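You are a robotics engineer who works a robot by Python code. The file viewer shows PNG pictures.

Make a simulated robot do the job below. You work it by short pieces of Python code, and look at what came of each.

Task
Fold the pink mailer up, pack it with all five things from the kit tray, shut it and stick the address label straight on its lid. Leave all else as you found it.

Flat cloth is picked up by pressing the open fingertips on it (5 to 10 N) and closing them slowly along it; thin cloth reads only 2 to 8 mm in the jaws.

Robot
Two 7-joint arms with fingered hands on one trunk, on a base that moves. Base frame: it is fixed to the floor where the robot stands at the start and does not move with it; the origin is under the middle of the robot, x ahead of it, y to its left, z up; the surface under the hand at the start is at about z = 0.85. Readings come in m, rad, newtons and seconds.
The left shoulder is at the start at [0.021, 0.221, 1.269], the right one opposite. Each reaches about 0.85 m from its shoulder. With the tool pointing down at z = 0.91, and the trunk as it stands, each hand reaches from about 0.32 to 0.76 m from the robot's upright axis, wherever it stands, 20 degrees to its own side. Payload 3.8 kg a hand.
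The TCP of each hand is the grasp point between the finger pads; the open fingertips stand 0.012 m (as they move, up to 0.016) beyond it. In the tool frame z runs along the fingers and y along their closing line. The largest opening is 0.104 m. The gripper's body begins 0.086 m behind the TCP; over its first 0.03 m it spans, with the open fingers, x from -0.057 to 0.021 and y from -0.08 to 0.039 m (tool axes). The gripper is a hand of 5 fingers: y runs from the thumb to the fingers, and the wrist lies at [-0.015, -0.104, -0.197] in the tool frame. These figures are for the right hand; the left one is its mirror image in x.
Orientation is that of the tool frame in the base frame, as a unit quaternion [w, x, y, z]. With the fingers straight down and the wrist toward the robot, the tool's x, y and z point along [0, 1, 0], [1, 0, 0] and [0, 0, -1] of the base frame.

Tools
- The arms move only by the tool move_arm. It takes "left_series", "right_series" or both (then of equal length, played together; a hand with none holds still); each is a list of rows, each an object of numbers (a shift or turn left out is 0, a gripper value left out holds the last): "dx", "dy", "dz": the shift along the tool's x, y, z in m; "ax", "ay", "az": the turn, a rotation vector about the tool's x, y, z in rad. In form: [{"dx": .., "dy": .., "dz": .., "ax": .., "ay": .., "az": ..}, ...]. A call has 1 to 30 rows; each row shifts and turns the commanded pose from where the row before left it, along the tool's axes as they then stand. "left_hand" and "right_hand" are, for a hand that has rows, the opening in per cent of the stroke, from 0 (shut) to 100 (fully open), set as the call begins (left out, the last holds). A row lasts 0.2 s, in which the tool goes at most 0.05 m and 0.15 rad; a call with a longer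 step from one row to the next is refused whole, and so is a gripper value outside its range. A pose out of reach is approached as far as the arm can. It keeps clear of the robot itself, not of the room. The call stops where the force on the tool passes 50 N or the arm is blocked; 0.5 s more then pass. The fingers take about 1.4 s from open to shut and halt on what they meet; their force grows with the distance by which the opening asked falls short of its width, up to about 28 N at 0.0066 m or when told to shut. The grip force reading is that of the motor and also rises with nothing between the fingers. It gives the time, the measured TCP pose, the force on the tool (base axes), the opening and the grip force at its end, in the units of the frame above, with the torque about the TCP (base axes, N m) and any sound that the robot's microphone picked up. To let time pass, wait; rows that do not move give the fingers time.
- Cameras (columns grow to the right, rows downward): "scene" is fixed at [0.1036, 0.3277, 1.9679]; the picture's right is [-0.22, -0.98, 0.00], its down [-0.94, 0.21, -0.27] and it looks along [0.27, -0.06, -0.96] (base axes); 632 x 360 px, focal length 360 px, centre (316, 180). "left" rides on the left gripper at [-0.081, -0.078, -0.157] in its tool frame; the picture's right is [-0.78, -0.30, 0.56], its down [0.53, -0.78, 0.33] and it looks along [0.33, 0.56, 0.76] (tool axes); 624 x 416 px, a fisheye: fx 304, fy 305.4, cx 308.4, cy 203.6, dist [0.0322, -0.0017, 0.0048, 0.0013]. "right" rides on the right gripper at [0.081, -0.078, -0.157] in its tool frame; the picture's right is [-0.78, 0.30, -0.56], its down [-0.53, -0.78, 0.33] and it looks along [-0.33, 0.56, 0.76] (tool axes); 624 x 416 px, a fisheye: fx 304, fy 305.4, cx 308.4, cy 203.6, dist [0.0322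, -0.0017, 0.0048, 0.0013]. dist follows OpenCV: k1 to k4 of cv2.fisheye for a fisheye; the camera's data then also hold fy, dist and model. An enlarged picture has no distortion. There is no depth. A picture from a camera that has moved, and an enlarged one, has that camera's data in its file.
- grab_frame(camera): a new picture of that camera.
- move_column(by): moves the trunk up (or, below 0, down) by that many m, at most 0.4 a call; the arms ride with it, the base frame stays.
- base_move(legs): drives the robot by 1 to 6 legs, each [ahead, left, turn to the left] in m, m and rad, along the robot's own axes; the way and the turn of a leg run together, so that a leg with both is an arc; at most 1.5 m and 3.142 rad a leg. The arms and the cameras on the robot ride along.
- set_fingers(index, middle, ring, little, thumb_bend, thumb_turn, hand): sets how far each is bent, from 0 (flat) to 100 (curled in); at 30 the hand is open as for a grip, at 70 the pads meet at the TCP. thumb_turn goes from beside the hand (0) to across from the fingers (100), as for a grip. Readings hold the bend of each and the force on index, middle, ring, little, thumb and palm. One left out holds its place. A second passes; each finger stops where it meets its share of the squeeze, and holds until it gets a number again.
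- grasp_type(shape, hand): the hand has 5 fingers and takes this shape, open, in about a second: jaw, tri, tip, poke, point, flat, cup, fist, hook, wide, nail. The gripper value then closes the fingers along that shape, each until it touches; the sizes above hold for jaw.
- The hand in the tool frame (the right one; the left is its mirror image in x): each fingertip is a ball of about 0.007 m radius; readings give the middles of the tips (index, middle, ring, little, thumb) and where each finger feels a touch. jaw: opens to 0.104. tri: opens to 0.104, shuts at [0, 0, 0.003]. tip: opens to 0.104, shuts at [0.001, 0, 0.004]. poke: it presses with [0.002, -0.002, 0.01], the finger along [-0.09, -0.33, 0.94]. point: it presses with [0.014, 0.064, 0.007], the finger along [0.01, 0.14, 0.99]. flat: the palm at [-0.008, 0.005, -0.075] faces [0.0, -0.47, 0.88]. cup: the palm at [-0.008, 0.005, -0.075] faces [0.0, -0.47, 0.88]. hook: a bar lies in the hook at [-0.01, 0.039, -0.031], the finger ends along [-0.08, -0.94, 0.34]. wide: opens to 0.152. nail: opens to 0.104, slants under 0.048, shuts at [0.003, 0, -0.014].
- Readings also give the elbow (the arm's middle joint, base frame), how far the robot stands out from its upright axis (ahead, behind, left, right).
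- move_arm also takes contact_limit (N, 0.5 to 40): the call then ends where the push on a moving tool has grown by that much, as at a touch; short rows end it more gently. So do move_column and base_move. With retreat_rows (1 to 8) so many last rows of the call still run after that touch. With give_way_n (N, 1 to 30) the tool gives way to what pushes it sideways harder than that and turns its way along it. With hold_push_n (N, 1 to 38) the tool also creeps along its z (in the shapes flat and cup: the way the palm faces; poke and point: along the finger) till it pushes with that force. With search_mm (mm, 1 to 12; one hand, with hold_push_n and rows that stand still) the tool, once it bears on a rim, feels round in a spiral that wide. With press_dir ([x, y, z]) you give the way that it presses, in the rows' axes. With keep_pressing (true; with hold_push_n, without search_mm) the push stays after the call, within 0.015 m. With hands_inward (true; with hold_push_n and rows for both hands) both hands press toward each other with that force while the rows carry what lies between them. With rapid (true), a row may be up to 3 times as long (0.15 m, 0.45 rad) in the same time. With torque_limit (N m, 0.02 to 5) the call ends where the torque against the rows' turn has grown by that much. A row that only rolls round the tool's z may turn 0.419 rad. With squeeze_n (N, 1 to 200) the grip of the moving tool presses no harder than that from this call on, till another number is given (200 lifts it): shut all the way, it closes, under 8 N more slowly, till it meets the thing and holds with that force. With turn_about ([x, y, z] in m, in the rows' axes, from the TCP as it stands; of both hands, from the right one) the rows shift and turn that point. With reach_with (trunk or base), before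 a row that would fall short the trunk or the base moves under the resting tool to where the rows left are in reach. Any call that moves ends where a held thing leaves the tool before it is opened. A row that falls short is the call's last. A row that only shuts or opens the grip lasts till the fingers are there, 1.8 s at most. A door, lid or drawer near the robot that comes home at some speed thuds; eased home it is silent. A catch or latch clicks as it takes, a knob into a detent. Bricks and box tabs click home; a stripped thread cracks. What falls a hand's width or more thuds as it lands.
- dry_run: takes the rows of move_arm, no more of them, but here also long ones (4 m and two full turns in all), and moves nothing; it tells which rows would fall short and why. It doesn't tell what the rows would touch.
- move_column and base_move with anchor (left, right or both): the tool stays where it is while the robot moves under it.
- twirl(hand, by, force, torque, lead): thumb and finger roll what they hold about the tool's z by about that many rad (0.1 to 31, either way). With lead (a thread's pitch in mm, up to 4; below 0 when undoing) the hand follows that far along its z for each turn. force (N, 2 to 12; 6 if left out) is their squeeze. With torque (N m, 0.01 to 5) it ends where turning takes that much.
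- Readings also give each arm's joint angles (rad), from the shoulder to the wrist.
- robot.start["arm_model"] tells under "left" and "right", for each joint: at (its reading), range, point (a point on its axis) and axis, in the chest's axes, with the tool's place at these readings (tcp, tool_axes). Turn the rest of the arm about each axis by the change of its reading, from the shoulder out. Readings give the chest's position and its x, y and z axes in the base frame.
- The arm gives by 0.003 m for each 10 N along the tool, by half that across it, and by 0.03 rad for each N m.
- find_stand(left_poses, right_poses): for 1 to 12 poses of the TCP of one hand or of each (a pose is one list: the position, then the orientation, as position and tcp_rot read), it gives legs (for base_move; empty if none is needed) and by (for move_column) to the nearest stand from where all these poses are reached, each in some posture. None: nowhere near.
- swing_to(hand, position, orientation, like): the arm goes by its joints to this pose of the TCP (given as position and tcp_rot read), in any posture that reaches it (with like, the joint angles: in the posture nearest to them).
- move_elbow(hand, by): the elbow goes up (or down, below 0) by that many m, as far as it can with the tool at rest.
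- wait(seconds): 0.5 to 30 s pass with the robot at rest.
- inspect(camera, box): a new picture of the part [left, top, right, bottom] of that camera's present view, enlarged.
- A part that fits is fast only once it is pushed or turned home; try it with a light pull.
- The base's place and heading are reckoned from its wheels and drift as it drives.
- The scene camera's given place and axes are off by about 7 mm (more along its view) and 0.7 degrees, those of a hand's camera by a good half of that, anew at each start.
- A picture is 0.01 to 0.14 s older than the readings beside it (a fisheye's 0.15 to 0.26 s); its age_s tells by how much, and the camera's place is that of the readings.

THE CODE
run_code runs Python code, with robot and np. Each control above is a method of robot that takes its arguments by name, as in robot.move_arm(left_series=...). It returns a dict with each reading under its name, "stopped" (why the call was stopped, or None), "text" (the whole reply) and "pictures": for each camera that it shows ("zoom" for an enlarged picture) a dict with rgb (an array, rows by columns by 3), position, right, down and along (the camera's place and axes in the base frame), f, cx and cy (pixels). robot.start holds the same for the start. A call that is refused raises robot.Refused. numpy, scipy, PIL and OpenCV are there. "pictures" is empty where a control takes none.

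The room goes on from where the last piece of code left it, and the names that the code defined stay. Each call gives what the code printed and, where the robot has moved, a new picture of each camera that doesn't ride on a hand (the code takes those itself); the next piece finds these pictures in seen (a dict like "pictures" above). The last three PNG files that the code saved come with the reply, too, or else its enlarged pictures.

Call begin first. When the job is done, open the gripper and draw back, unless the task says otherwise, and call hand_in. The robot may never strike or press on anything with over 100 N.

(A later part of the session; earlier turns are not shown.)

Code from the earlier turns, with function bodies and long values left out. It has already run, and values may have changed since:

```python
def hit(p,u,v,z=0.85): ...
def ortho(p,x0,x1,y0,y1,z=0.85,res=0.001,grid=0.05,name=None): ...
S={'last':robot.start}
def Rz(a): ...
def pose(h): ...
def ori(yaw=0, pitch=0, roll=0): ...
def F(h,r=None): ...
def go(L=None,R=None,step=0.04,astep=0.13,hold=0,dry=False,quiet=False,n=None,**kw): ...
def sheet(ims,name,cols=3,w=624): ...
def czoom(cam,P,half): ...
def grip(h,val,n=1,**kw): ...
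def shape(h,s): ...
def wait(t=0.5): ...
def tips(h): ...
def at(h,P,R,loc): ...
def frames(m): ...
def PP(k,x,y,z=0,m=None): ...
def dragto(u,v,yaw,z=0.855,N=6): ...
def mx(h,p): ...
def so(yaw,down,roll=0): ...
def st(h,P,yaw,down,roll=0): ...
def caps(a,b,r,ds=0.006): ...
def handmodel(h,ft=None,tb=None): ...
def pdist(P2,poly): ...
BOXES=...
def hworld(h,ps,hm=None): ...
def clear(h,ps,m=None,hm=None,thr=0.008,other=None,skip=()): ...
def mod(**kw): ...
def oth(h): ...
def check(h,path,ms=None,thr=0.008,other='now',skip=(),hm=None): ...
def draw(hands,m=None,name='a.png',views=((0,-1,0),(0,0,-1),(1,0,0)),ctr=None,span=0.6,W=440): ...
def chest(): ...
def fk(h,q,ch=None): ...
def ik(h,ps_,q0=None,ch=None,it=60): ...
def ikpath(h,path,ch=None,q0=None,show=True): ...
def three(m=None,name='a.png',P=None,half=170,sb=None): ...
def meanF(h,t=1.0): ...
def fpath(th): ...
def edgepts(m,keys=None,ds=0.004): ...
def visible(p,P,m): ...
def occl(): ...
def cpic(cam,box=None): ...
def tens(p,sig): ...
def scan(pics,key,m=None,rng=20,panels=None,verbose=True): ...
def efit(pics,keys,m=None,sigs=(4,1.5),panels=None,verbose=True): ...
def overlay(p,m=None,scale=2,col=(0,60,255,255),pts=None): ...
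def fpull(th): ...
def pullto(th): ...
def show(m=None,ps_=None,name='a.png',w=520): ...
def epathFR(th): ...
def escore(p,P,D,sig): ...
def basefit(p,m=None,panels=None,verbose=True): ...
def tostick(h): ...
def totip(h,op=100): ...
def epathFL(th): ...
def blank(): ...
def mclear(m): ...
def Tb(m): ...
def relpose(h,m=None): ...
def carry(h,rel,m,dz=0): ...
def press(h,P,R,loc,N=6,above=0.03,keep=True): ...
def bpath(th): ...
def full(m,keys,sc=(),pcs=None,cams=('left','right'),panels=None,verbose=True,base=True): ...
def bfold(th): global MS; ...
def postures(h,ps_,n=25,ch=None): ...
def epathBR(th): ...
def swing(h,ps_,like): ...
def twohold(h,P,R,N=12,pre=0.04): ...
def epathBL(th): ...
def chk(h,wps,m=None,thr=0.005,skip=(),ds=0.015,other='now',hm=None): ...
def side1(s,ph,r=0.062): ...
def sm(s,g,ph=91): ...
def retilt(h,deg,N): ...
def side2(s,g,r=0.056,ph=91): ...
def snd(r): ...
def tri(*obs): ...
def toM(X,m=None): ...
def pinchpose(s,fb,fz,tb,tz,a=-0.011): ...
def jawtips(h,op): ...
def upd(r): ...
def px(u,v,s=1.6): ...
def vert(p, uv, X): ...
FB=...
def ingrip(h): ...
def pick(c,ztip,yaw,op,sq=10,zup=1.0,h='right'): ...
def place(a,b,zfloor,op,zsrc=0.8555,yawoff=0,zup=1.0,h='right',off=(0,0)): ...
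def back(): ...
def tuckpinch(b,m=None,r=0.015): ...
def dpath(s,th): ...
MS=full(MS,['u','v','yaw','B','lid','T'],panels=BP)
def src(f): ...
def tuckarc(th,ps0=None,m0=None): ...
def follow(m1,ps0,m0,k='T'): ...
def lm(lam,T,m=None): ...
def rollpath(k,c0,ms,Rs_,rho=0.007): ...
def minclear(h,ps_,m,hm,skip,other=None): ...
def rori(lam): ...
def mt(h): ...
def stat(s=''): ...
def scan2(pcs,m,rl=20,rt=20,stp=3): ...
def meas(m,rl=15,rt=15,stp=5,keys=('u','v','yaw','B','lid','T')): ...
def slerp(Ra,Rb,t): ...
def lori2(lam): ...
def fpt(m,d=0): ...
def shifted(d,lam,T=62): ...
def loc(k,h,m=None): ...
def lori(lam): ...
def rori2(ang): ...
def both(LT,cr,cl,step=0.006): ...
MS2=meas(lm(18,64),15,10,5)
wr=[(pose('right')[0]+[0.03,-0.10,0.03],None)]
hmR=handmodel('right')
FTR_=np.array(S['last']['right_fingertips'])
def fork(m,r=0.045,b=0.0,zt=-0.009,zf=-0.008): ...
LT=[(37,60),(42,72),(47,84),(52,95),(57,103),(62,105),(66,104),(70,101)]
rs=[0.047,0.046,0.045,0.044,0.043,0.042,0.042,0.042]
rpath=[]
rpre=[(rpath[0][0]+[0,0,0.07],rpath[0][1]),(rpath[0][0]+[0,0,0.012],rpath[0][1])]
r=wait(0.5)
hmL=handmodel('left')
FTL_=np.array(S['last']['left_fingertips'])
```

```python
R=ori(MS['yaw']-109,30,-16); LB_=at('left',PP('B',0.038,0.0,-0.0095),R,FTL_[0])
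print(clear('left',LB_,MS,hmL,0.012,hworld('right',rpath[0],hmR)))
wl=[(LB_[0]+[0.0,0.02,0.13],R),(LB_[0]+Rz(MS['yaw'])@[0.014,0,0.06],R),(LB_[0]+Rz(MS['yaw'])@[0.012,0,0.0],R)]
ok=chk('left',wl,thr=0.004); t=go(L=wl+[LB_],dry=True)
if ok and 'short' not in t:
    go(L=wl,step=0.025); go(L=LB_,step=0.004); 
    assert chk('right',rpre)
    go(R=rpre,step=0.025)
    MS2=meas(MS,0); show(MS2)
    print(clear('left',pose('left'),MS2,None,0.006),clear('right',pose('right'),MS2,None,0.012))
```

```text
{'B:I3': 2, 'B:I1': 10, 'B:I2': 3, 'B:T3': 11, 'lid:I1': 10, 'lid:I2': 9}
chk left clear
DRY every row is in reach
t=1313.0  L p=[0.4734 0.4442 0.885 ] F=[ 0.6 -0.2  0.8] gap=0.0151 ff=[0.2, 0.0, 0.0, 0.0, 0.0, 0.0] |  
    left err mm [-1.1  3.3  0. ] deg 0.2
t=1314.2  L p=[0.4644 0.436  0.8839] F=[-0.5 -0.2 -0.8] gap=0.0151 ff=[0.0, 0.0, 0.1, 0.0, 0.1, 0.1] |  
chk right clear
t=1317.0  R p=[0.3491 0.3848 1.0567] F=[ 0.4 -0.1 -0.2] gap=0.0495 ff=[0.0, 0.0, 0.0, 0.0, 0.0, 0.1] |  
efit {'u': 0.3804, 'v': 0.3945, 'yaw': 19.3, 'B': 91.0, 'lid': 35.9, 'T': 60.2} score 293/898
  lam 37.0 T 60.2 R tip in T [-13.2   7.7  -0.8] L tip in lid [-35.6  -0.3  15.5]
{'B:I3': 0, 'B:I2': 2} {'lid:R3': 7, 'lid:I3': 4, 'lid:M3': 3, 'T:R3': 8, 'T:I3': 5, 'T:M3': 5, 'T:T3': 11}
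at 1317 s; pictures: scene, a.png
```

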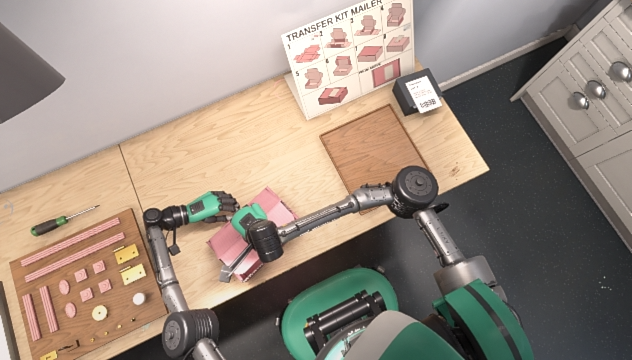

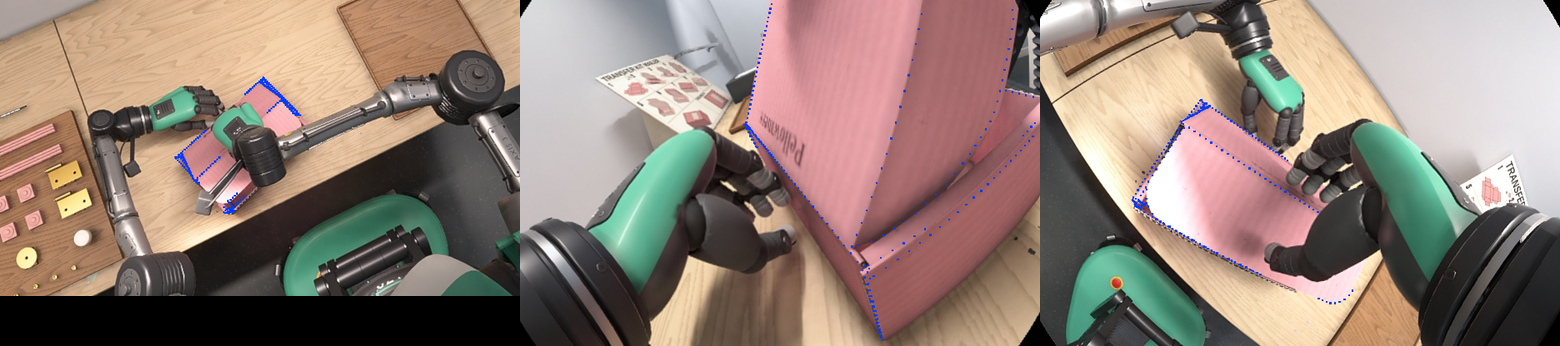

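```python
MS.update(MS2)
def stat2(s=''):
    r=S['last']; print(s,'R',np.round(F('right'),1),r['right_finger forces'],'L',np.round(F('left'),1),r['left_finger forces'])
def rep(m):
    fr=frames(m); t=tips('right')
    print('  thumb in T',np.round((np.linalg.inv(fr['T'])@np.r_[t[4],1])[:3]*1000,1),'index in lid',np.round((np.linalg.inv(fr['lid'])@np.r_[t[0],1])[:3]*1000,1),
          'tuck tip a,z',np.round(toM(PP('T',0.0686,0,0,m))[[0,2]] if m is MS else (np.linalg.inv(fr['base'])@np.r_[PP('T',0.0686,0,0,m),1])[[0,2]],4),'wall top',np.round((np.linalg.inv(fr['base'])@np.r_[PP('F',0.0746,0,0,m),1])[[0,2]],4))
MS['B']=90
for a,r_ in zip(LT[:4],rs[:4]):
    go(R=fork(lm(*a),r_)[0],step=0.005,astep=0.05,quiet=True); stat2(a)
MS2=meas(lm(*LT[3]),10,15,5); rep(MS2); show(MS2)
```

```text
(37, 60) R [-0.7  0.5  0.6] [0.0, 0.0, 0.1, 0.1, 0.1, 0.0] L [-0.4  0.5  0.7] [0.0, 0.0, 0.1, 0.1, 0.1, 0.0]
(42, 72) R [-2.  -0.8  1.6] [0.0, 0.0, 0.0, 0.0, 1.8, 0.1] L [ 0.2 -0.8 -0.1] [0.1, 0.0, 0.0, 0.1, 0.0, 0.1]
(47, 84) R [-1.9 -1.2  2.1] [0.0, 0.0, 0.0, 0.1, 2.9, 0.1] L [ 0.2 -0.6 -0.3] [0.3, 0.1, 0.0, 0.0, 0.0, 0.1]
(52, 95) R [-2.2 -1.2  2. ] [0.0, 0.1, 0.0, 0.0, 3.7, 0.0] L [1.1 0.6 0.4] [1.2, 0.1, 0.0, 0.0, 0.0, 0.0]
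efit {'u': 0.3792, 'v': 0.3942, 'yaw': 19.2, 'B': 89.8, 'lid': 52.9, 'T': 89.8} score 440/1193
  lam 52.7 T 89.8 R tip in T [-9.2  6.  32.9] L tip in lid [-28.3  -1.2  22.8]
  thumb in T [43.8  0.  -5.8] index in lid [115.    6.   -9.1] tuck tip a,z [-0.0832  0.1104] wall top [-0.0801  0.0745]
at 1322 s; pictures: scene, a.png
```

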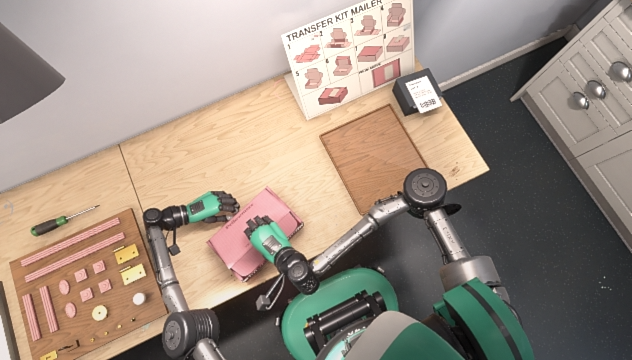

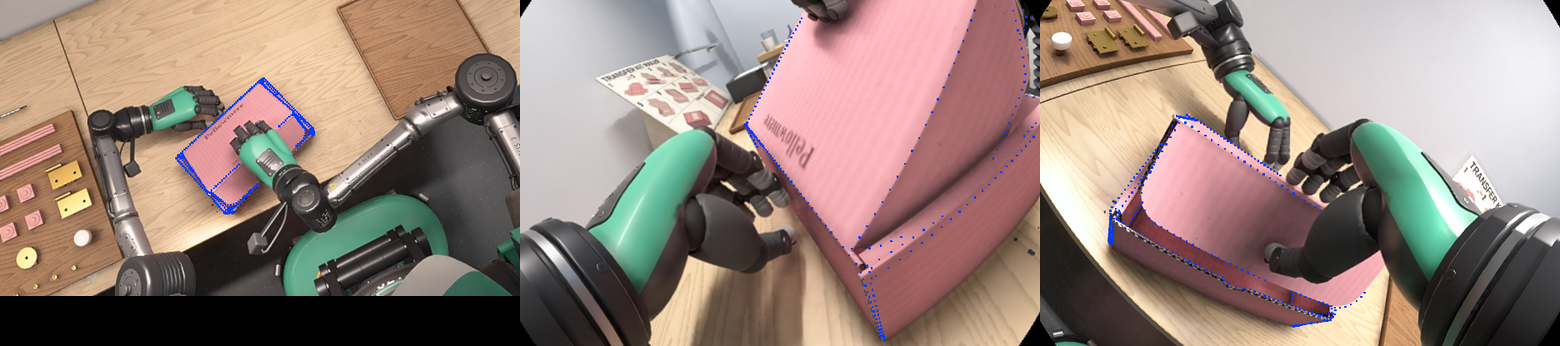

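```python
MS.update(MS2)
for a,r_ in (((55,101),0.043),((58,106),0.042),((60,107),0.042)):
    go(R=fork(lm(*a),r_)[0],step=0.004,astep=0.05,quiet=True); stat2(a)
MS2=meas(lm(60,104),5,10,5); rep(MS2)
z=czoom('right',PP('F',0.075,-0.03,0),120)
sheet([overlay(S['pcs'][2],MS2,1.25),overlay(z,False,1.0)],'a.png',cols=2,w=780)
```

```text
(55, 101) R [-3.9 -1.1  2.7] [0.0, 0.0, 0.0, 0.0, 3.8, 0.0] L [ 0.5  1.1 -0.1] [1.1, 0.1, 0.0, 0.0, 0.0, 0.1]
(58, 106) R [-4.6  1.1  1.8] [0.0, 0.0, 0.0, 0.0, 4.1, 0.0] L [2.4 1.2 1.5] [2.2, 0.1, 0.0, 0.0, 0.0, 0.0]
(60, 107) R [-3.4 -0.4  2.2] [0.1, 0.0, 0.0, 0.1, 3.9, 0.0] L [4.4 1.5 1.4] [3.7, 0.0, 0.0, 0.0, 0.0, 0.0]
efit {'u': 0.3805, 'v': 0.3938, 'yaw': 19.2, 'B': 90.3, 'lid': 59.9, 'T': 88.0} score 403/1106
  lam 60.2 T 88.0 R tip in T [-9.6  8.4 44.7] L tip in lid [-25.9   1.1  28. ]
  thumb in T [43.3  0.7  5.8] index in lid [103.    8.4  -8.1] tuck tip a,z [-0.0889  0.0903] wall top [-0.0801  0.0745]
at 1325 s; pictures: scene, a.png
```

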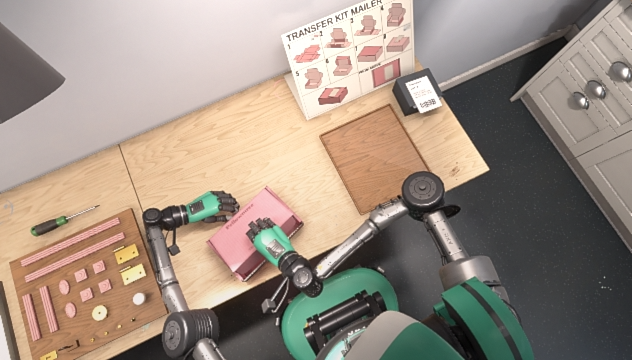

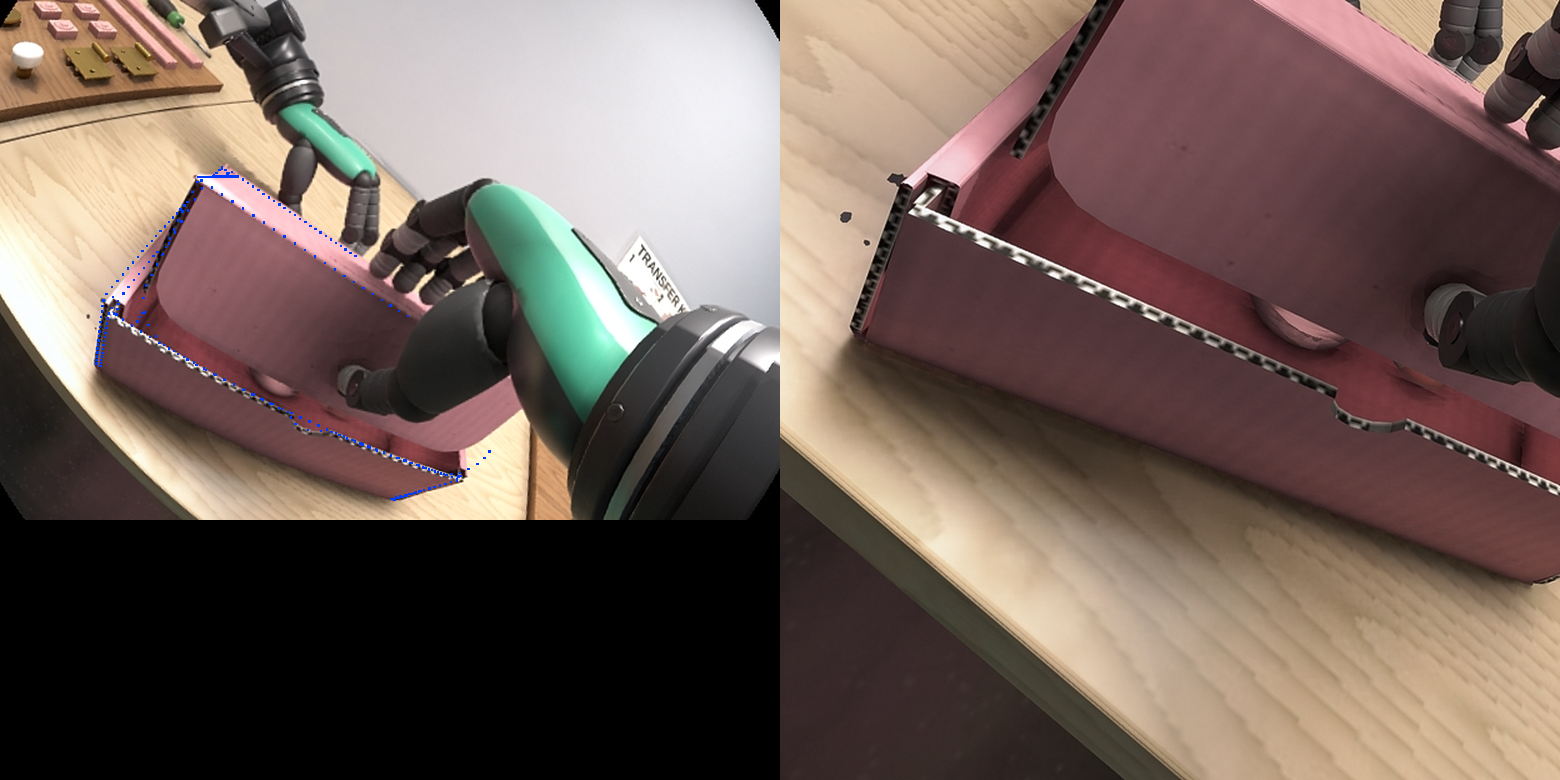

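```python
m=dict(MS2); m['T']=106; m['lid']=58
m=efit(S['pcs']+[z],['B','lid','T','F'],m,sigs=(2.5,1.5)); rep(m); print(m['B']+m['lid']-90)
sheet([overlay(S['pcs'][2],m,1.25),overlay(z,m,1.0)],'a.png',cols=2,w=780)
```

```text
efit {'B': 90.2, 'lid': 60.1, 'T': 104.2, 'F': 86.7} score 519/1427
  thumb in T [43.2  0.7 -6.6] index in lid [103.1   8.4  -8.1] tuck tip a,z [-0.0711  0.0824] wall top [-0.0803  0.0745]
60.25201185662371
at 1325 s; pictures: a.png
```

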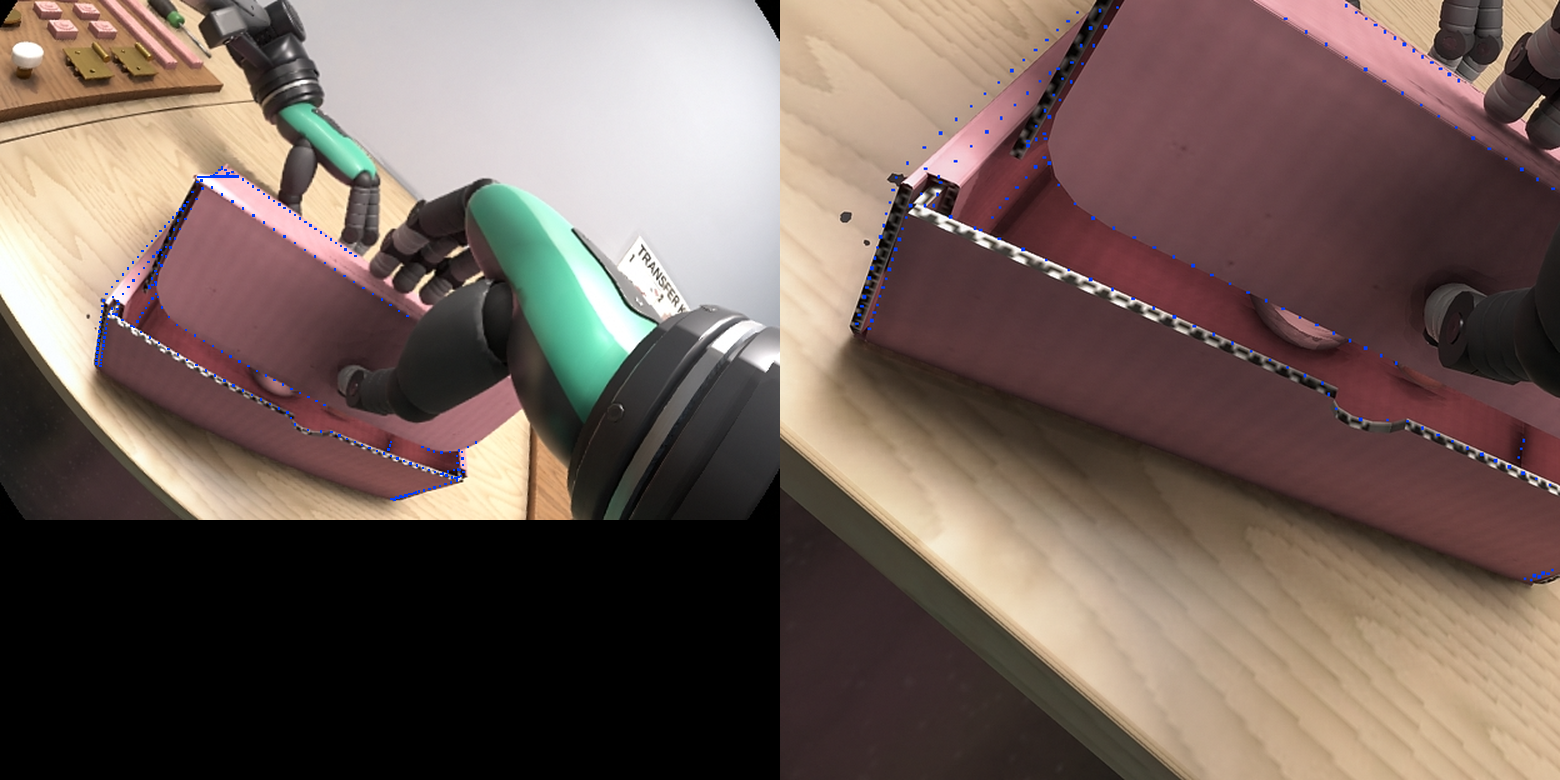

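```python
MS.update(m)
for a,r_ in (((63,107),0.042),((66,106),0.042),((69,104),0.042)):
    go(R=fork(lm(*a),r_)[0],step=0.004,astep=0.05,quiet=True); stat2(a)
z=czoom('right',PP('F',0.075,-0.03,0),120); pcs=[cpic('scene',FB),cpic('left'),cpic('right')]; S['pcs']=pcs
m=efit(pcs+[z],['u','v','yaw','B','lid','T'],lm(69,101),sigs=(2.5,1.5)); rep(m); print(m['B']+m['lid']-90)
sheet([overlay(pcs[2],m,1.25),overlay(z,False,1.0)],'a.png',cols=2,w=780)
```

```text
(63, 107) R [-2.8 -0.5  2.1] [0.1, 0.0, 0.1, 0.0, 3.1, 0.0] L [1.8 1.3 0.9] [2.8, 0.0, 0.1, 0.0, 0.0, 0.0]
(66, 106) R [-2.9  0.4  0.7] [0.0, 0.0, 0.0, 0.0, 2.5, 0.1] L [3.4 1.9 1.7] [3.5, 0.0, 0.0, 0.0, 0.0, 0.0]
(69, 104) R [-2.8 -0.6  1.7] [0.2, 0.0, 0.0, 0.0, 2.3, 0.1] L [2.2 1.2 1.1] [2.5, 0.0, 0.1, 0.0, 0.0, 0.0]
efit {'u': 0.3787, 'v': 0.3934, 'yaw': 19.2, 'B': 89.1, 'lid': 69.7, 'T': 94.3} score 469/1382
  thumb in T [42.9 -0.3 -1.6] index in lid [106.5   7.1  -8.4] tuck tip a,z [-0.0807  0.063 ] wall top [-0.0803  0.0745]
68.79298803037426
at 1327 s; pictures: scene, a.png
```

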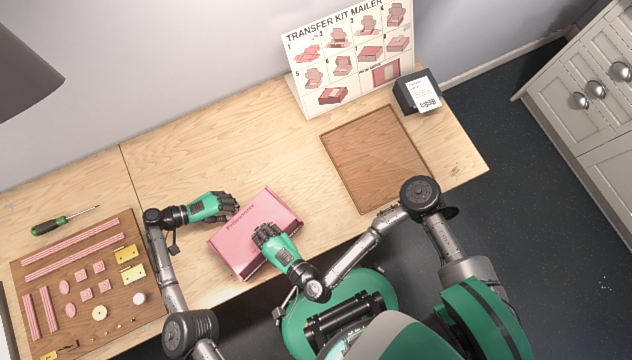

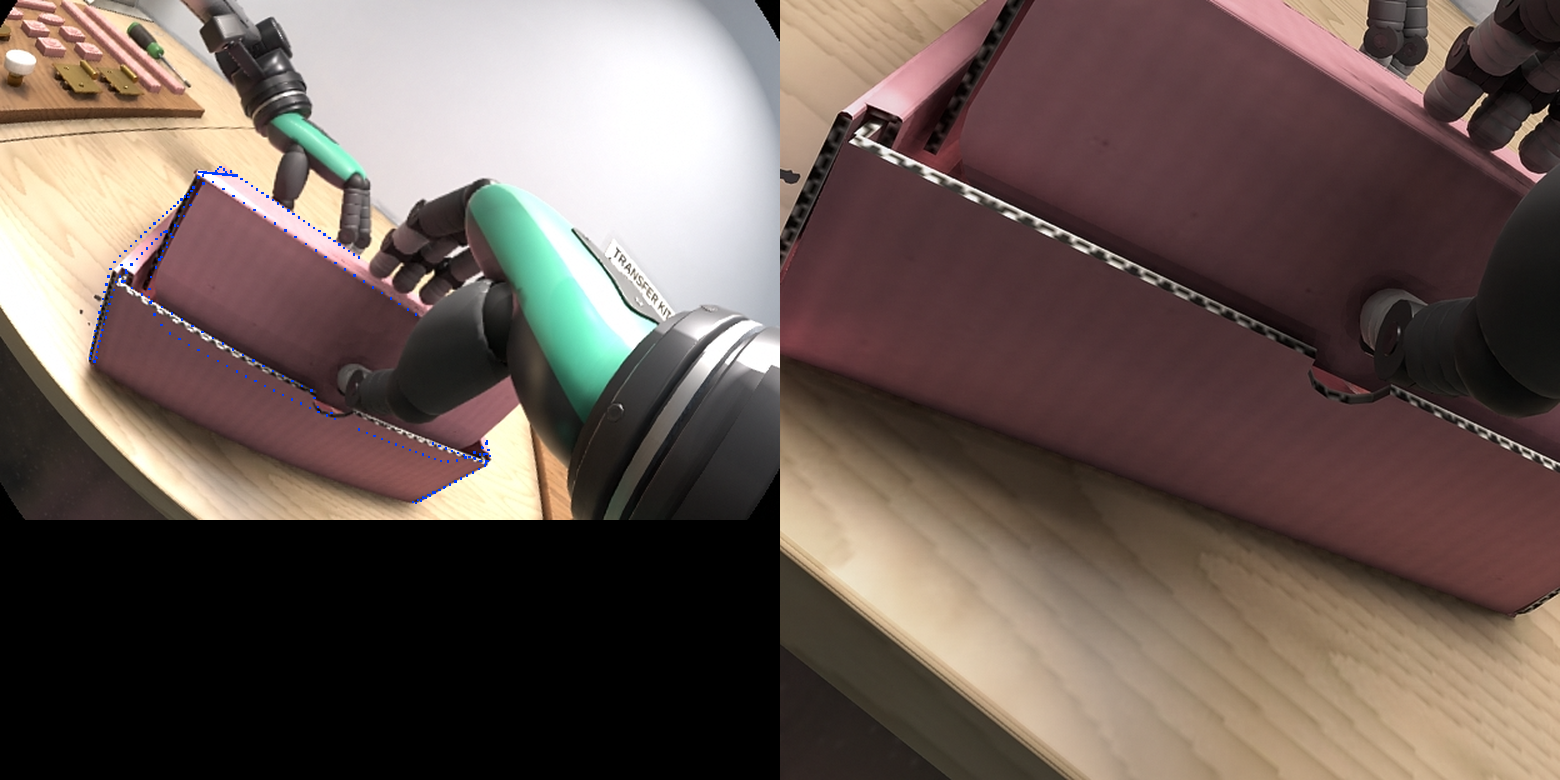

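```python
MS.update(m); MS['T']=102
FM=(FTR_[0]+FTR_[1])/2
def onlid(lam,x,pit,z=-0.008,b=-0.003): return at('right',PP('lid',x,b,z,lm(lam,95)),ori(MS['yaw'],pit),FM)
seq=[(70,0.110,25,98),(72,0.115,18,96),(75,0.119,13,93),(79,0.122,10,90),(83,0.124,10,88),(87,0.124,10,86)]
rpath=[onlid(*a[:3]) for a in seq]
o=hworld('left',pose('left'))
print(np.round(pose('right')[0],4),np.round(rpath[0][0],4))
check('right',rpath,[lm(a[0],a[3]) for a in seq],thr=0.006,other=o,skip=(('lid','I3'),('lid','M3'),('lid','R3')))
t=go(R=rpath,dry=True)
if 'short' not in t:
    for a,ps_ in zip(seq,rpath):
        r=go(R=ps_,step=0.004,astep=0.05,quiet=True); stat2(a)
        if np.linalg.norm(F('right'))>10: break
    pcs=[cpic('scene',FB),cpic('left'),cpic('right')]; S['pcs']=pcs
    m=efit(pcs,['u','v','yaw','B','lid'],lm(a[0],a[3]),sigs=(2.5,1.5)); print(m['B']+m['lid']-90)
    sheet([overlay(pcs[1],False,1.25),overlay(pcs[2],False,1.25)],'a.png',cols=2,w=780)
```

```text
[0.3325 0.3781 0.9597] [0.3276 0.3749 0.9626]
  0 {'T:T3': 5}
DRY every row is in reach
(70, 0.11, 25, 98) R [2.5 0.6 2. ] [1.0, 1.7, 0.0, 0.0, 0.0, 0.0] L [-0.3  0.7 -0.2] [0.3, 0.0, 0.0, 0.0, 0.0, 0.0]
(72, 0.115, 18, 96) R [1.8 1.3 3.2] [1.0, 1.9, 0.1, 0.0, 0.0, 0.0] L [ 0.5 -0.4 -0.3] [0.0, 0.0, 0.0, 0.1, 0.1, 0.0]
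(75, 0.119, 13, 93) R [-0.1  0.8  2.1] [0.1, 1.9, 0.0, 0.1, 0.0, 0.2] L [-0.1  0.4  0.5] [0.0, 0.1, 0.0, 0.0, 0.0, 0.1]
(79, 0.122, 10, 90) R [ 0.8 -0.6  1.4] [0.1, 2.1, 0.0, 0.0, 0.0, 0.0] L [-0.8  0.8  0.2] [0.0, 0.1, 0.0, 0.0, 0.0, 0.1]
(83, 0.124, 10, 88) R [ 1.1 -0.6  2.3] [0.1, 1.9, 0.1, 0.0, 0.0, 0.0] L [ 0.3  0.7 -0.7] [0.0, 0.0, 0.1, 0.0, 0.0, 0.0]
(87, 0.124, 10, 86) R [1.1 1.1 1.5] [0.0, 1.5, 0.0, 0.1, 0.0, 0.0] L [-0.5 -0.3  0.7] [0.0, 0.0, 0.0, 0.0, 0.0, 0.0]
efit {'u': 0.3793, 'v': 0.3925, 'yaw': 19.3, 'B': 92.9, 'lid': 84.1} score 443/1100
87.02956203733467
at 1333 s; pictures: scene, a.png
```

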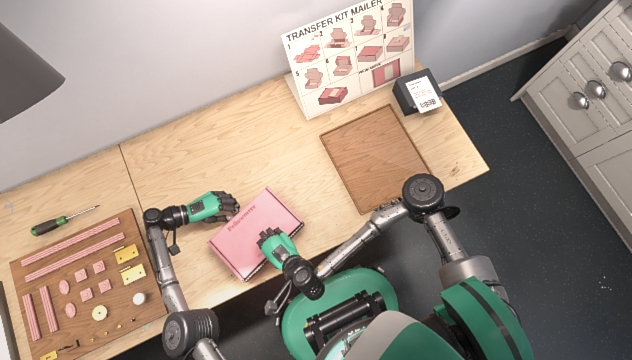

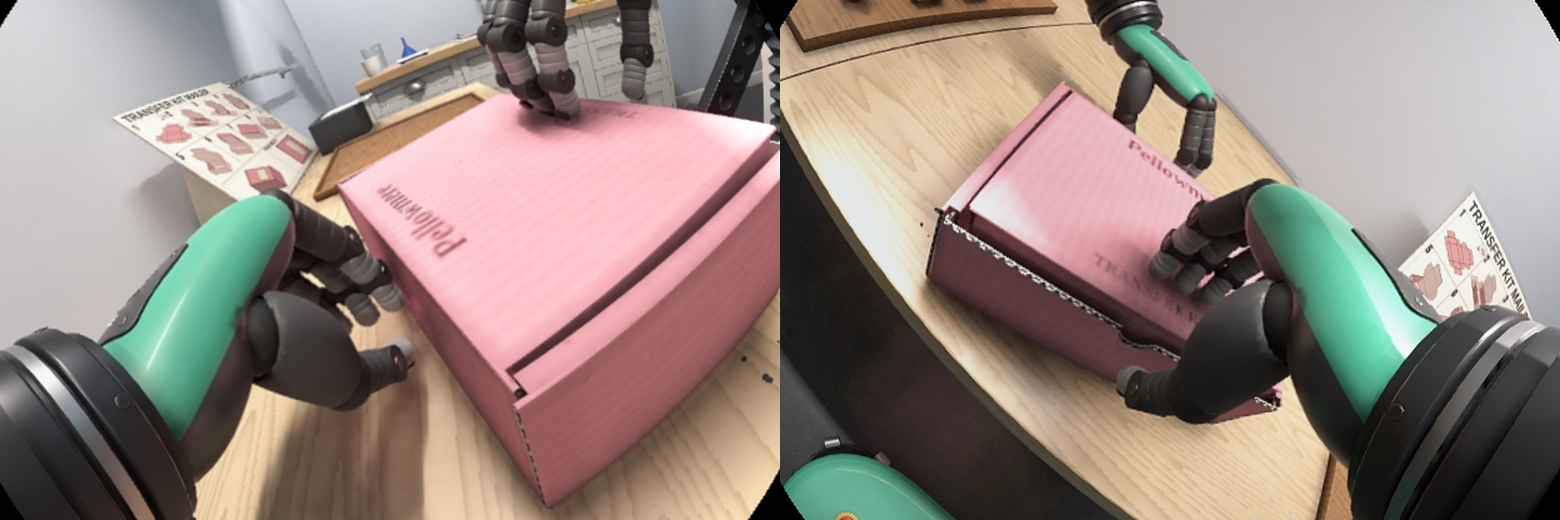

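```python
MS.update(m)
p,R=pose('right')
for i in range(1,16):
    r=upd(robot.move_arm(right_series=[dict(zip(('dx','dy','dz'),[float(a) for a in R.T@[0,0,-0.001]]))]))
    ff=sum(r['right_finger forces']); print(i,'z %.4f'%tips('right')[1][2],'Fz %.1f'%F('right')[2],'ff %.1f'%ff)
    if ff>7: break
pcs=[cpic('scene',FB),cpic('left'),cpic('right')]; S['pcs']=pcs
m=efit(pcs,['u','v','yaw','B','lid'],lm(91,86),sigs=(2.5,1.5)); print(m['B']+m['lid']-90)
sheet([overlay(pcs[1],False,1.25),overlay(pcs[2],False,1.25)],'a.png',cols=2,w=780)
```

```text
1 z 0.9436 Fz 2.1 ff 1.7
2 z 0.9410 Fz 1.0 ff 0.9
3 z 0.9393 Fz 1.5 ff 1.7
4 z 0.9383 Fz 1.4 ff 1.6
5 z 0.9361 Fz 1.6 ff 1.4
6 z 0.9345 Fz 1.7 ff 1.6
7 z 0.9346 Fz 1.9 ff 1.4
8 z 0.9336 Fz 1.0 ff 1.5
9 z 0.9324 Fz 1.7 ff 1.3
10 z 0.9314 Fz 1.9 ff 3.1
11 z 0.9312 Fz 3.0 ff 3.0
12 z 0.9317 Fz 5.7 ff 5.8
13 z 0.9315 Fz 6.0 ff 6.3
14 z 0.9315 Fz 7.5 ff 7.8
efit {'u': 0.3799, 'v': 0.3924, 'yaw': 19.6, 'B': 93.6, 'lid': 88.2} score 481/1143
91.72631682917236
at 1340 s; pictures: scene, a.png
```

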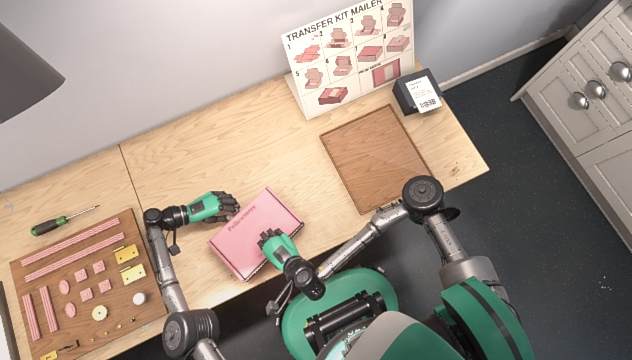

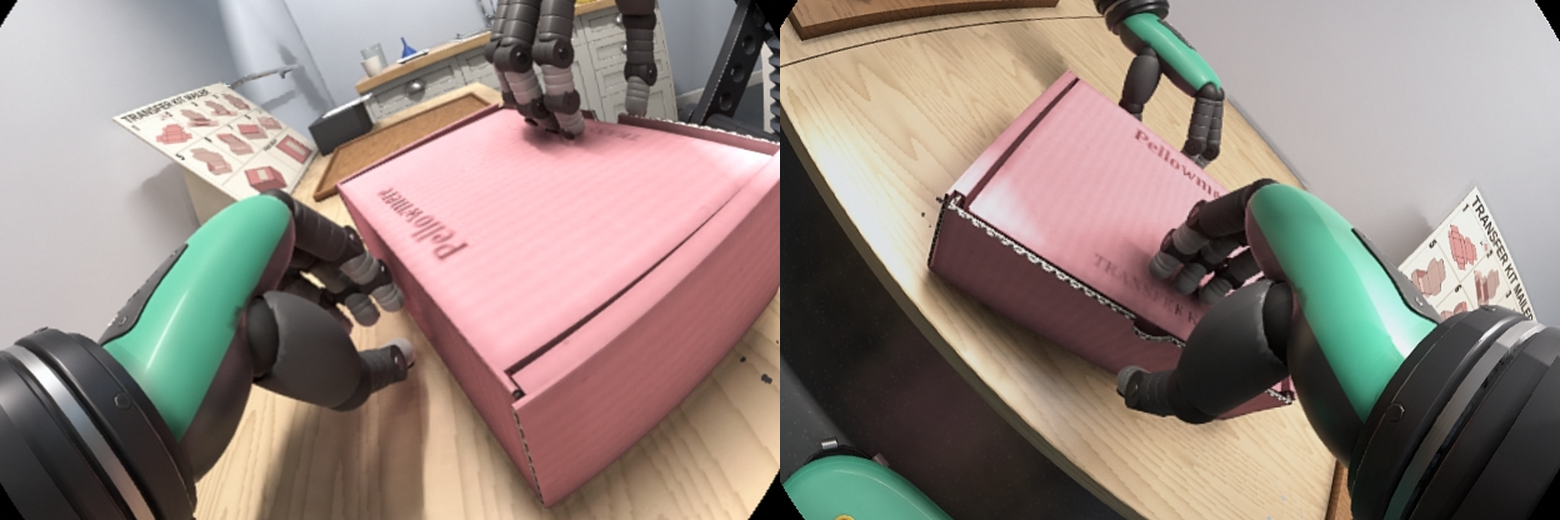

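```python
MS.update(m)
p,R=pose('right')
for i in range(1,7):
    r=upd(robot.move_arm(right_series=[dict(zip(('dx','dy','dz'),[float(a) for a in R.T@[0,0,0.001]]))]*3))
    ff=sum(r['right_finger forces']); print(i,'z %.4f'%tips('right')[1][2],'Fz %.1f'%F('right')[2],'ff %.1f'%ff)
wait(3)
pcs=[cpic('scene',FB),cpic('left'),cpic('right')]; S['pcs']=pcs
m=efit(pcs,['u','v','yaw','B','lid'],lm(90,86),sigs=(2.5,1.5)); print(m['B']+m['lid']-90)
sheet([overlay(pcs[1],False,1.25),overlay(pcs[2],False,1.25)],'a.png',cols=2,w=780)
```

```text
1 z 0.9306 Fz 5.6 ff 5.3
2 z 0.9324 Fz 1.9 ff 1.8
3 z 0.9354 Fz -0.1 ff 0.2
4 z 0.9393 Fz -0.8 ff 0.3
5 z 0.9409 Fz -1.0 ff 0.1
6 z 0.9442 Fz -0.4 ff 0.2
efit {'u': 0.3793, 'v': 0.3925, 'yaw': 19.4, 'B': 91.8, 'lid': 89.8} score 513/1163
91.53664921164719
at 1348 s; pictures: scene, a.png
```

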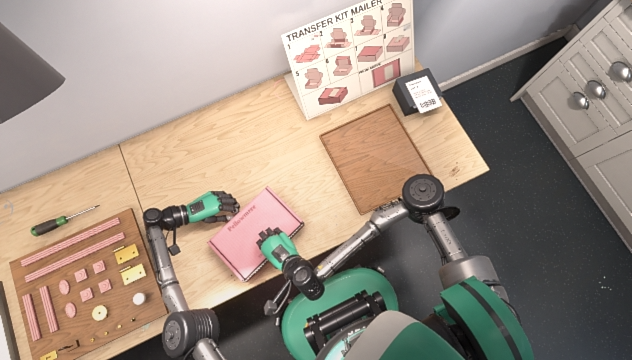

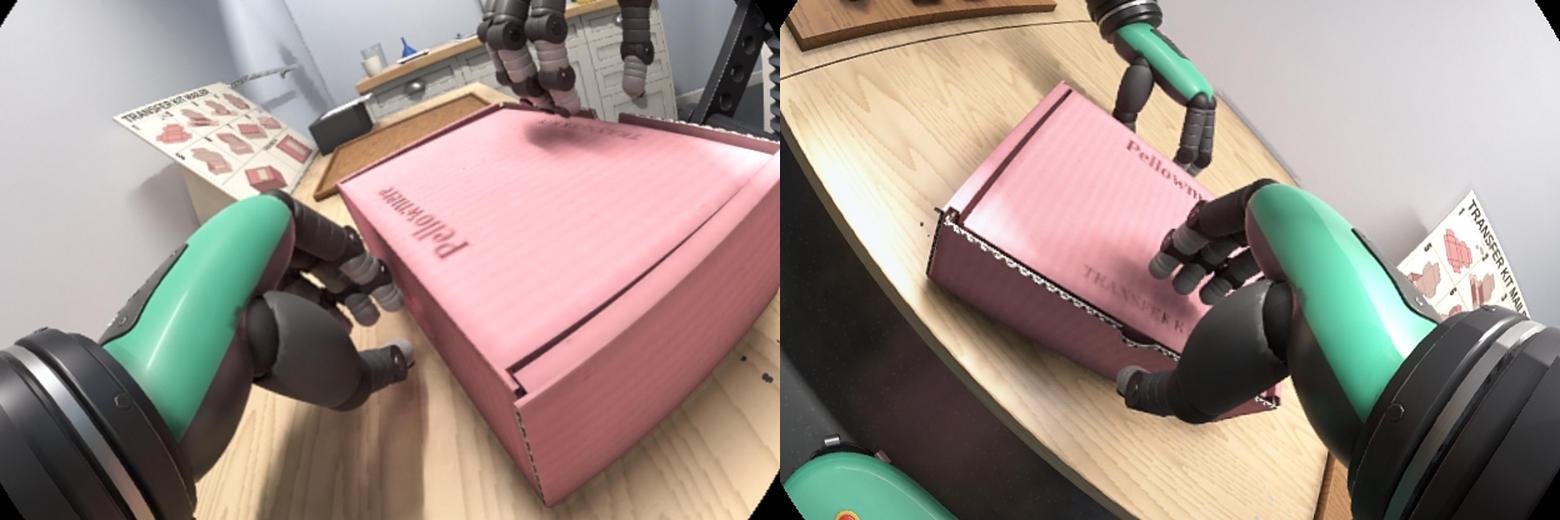

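```python
MS.update(m); MS['T']=87
p,R=pose('left'); wl=[(p+Rz(MS['yaw'])@[0.015,0,0.005],None),(p+Rz(MS['yaw'])@[0.015,0,0.13],None),(np.array([0.40,0.60,1.08]),ori(-60,30))]
p,R=pose('right'); wr=[(p+[0,0,0.10],None),(np.array([0.38,0.10,1.08]),ori(0,25)),(np.array([0.41,-0.24,1.03]),ori(-15,45))]
print(BOXES)
ok=chk('left',wl,thr=0.0)&chk('right',wr,thr=0.003); t=go(L=wl,R=wr,dry=True)
if ok and 'short' not in t:
    go(L=wl[0],step=0.005,quiet=True); go(R=wr[0],step=0.02,quiet=True); go(L=wl[1:],R=wr[1:],step=0.03)
    PL=np.array([0.56,-0.26,0.945])
    sheet([cpic('right'),czoom('right',PL,90),czoom('scene',PL,35),cpic('left')],'a.png',cols=2,w=780)
```

```text
{'table': (array([ 0.2415, -0.3625,  0.8   ]), array([0.8555, 1.5975, 0.851 ])), 'wall': (array([ 0.8505, -1.0025,  0.    ]), array([0.9955, 1.9975, 2.    ])), 'trayL': (array([0.2755, 0.7155, 0.85  ]), array([0.6305, 1.1475, 0.895 ])), 'trayK': ((0.297, -0.18, 0.85), (0.595, 0.085, 0.8555)), 'card': (array([ 0.6555, -0.3225,  0.85  ]), array([0.8455, 0.0975, 1.17  ])), 'printer': (array([ 0.5155, -0.3425,  0.85  ]), array([ 0.6555, -0.1925,  0.94  ]))}
chk left clear
chk right clear
DRY right hand would fall short: row 10, 11, 12, 13, 14, 15 (row 10: joint 4 at its end (1 is at the shoulder); short by 0.035 m and 0.052 rad; another posture of the arm reaches the last pose; with reach_with the robot looks for a place from which the rows are in reach)
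at 1348 s; pictures: scene
```

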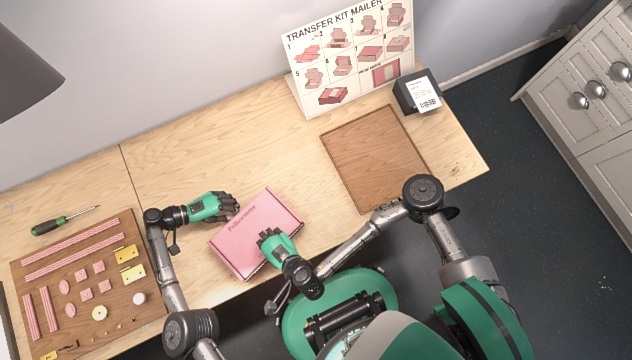

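```python
wr=[(p+[0,0,0.10],None),(np.array([0.49,0.10,1.06]),ori(0,25)),(np.array([0.46,-0.22,1.04]),ori(-15,40))]
ok=chk('right',wr,thr=0.003); t=go(L=wl,R=wr,dry=True)
if ok and 'short' not in t:
    go(L=wl[0],step=0.005,quiet=True); go(R=wr[0],step=0.02,quiet=True); go(L=wl[1:],R=wr[1:],step=0.03)
    PL=np.array([0.56,-0.26,0.945])
    S['lab1']=[cpic('right'),czoom('right',PL,110),czoom('scene',PL,35),cpic('left')]
    sheet(S['lab1'],'a.png',cols=2,w=780)
```

```text
chk right clear
DRY every row is in reach
t=1357.7  L p=[0.4029 0.5997 1.0788] F=[ 0.4 -0.5 -1. ] gap=0.0154 ff=[0.0, 0.0, 0.0, 0.0, 0.0, 0.0] | R p=[ 0.459  -0.2181  1.0399] F=[-0.3 -0.   0.2] gap=0.0499 ff=[0.1, 0.1, 0.0, 0.1, 0.0, 0.0] |  
    left err mm [ 2.9 -0.3 -1.2] deg 0.3
at 1358 s; pictures: scene, a.png
```

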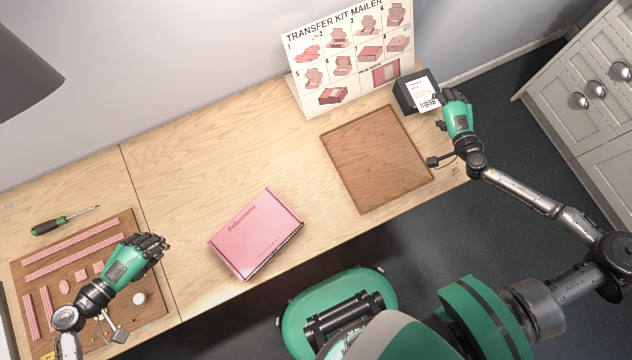

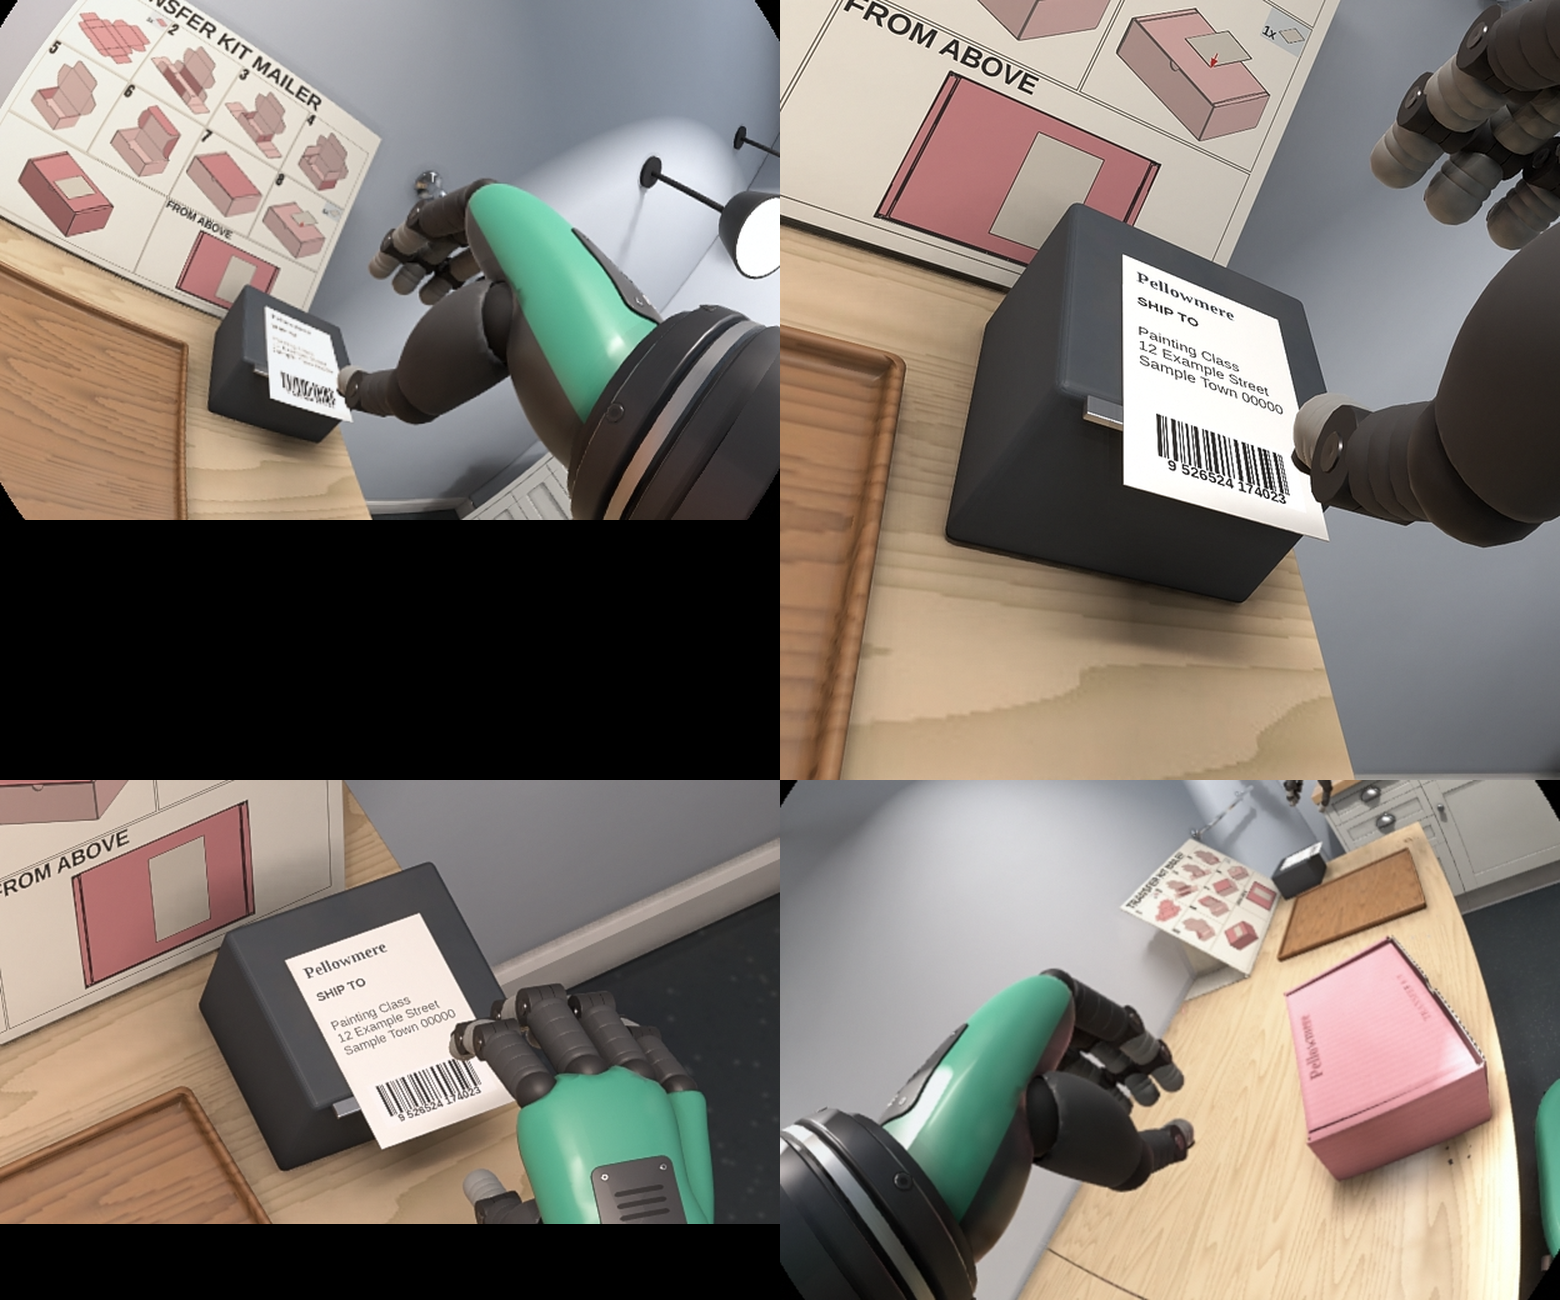

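```python
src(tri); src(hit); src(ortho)
w=(np.array([0.47,-0.30,1.03]),ori(-15,35)); chk('right',[w]); go(R=w)
z1=czoom('right',PL,100)
z1c=czoom('right',np.array([0.68,-0.22,0.91]),60)
w=(np.array([0.42,-0.33,0.985]),ori(-10,62)); chk('right',[w]); t=go(R=w,dry=True)
if 'short' not in t: go(R=w)
z2=czoom('right',PL,100); zs=czoom('scene',PL,35)
S['lab2']=[z1,z2,zs,z1c]
print([p['rgb'].shape for p in S['lab2']])
sheet(S['lab2'],'a.png',cols=2,w=780)
```

```text
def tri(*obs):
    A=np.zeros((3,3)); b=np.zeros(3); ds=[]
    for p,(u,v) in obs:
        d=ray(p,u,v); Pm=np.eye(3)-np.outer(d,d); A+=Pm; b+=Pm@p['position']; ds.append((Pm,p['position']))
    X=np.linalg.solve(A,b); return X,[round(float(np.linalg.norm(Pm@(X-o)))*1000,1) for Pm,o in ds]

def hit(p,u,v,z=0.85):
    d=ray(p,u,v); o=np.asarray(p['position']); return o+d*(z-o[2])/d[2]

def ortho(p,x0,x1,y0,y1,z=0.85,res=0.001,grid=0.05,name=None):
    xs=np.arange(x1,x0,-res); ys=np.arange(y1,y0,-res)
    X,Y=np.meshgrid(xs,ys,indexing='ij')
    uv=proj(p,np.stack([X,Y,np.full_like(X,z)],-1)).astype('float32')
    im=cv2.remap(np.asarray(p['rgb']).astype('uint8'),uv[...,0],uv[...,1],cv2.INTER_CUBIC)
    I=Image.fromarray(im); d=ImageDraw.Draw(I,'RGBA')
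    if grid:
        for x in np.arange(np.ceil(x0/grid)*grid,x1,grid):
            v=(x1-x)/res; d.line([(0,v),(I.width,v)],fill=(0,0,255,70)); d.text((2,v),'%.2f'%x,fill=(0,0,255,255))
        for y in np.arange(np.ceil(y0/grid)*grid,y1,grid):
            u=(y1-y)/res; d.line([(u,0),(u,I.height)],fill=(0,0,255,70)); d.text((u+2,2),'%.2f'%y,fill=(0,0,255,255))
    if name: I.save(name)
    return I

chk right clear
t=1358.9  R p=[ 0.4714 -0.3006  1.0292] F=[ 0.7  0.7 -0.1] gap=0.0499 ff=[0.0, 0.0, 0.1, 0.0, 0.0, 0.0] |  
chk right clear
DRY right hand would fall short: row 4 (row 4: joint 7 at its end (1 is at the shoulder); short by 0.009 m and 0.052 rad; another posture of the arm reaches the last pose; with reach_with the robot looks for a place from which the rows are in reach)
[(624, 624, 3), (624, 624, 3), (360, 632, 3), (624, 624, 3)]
at 1359 s; pictures: scene, a.png
```

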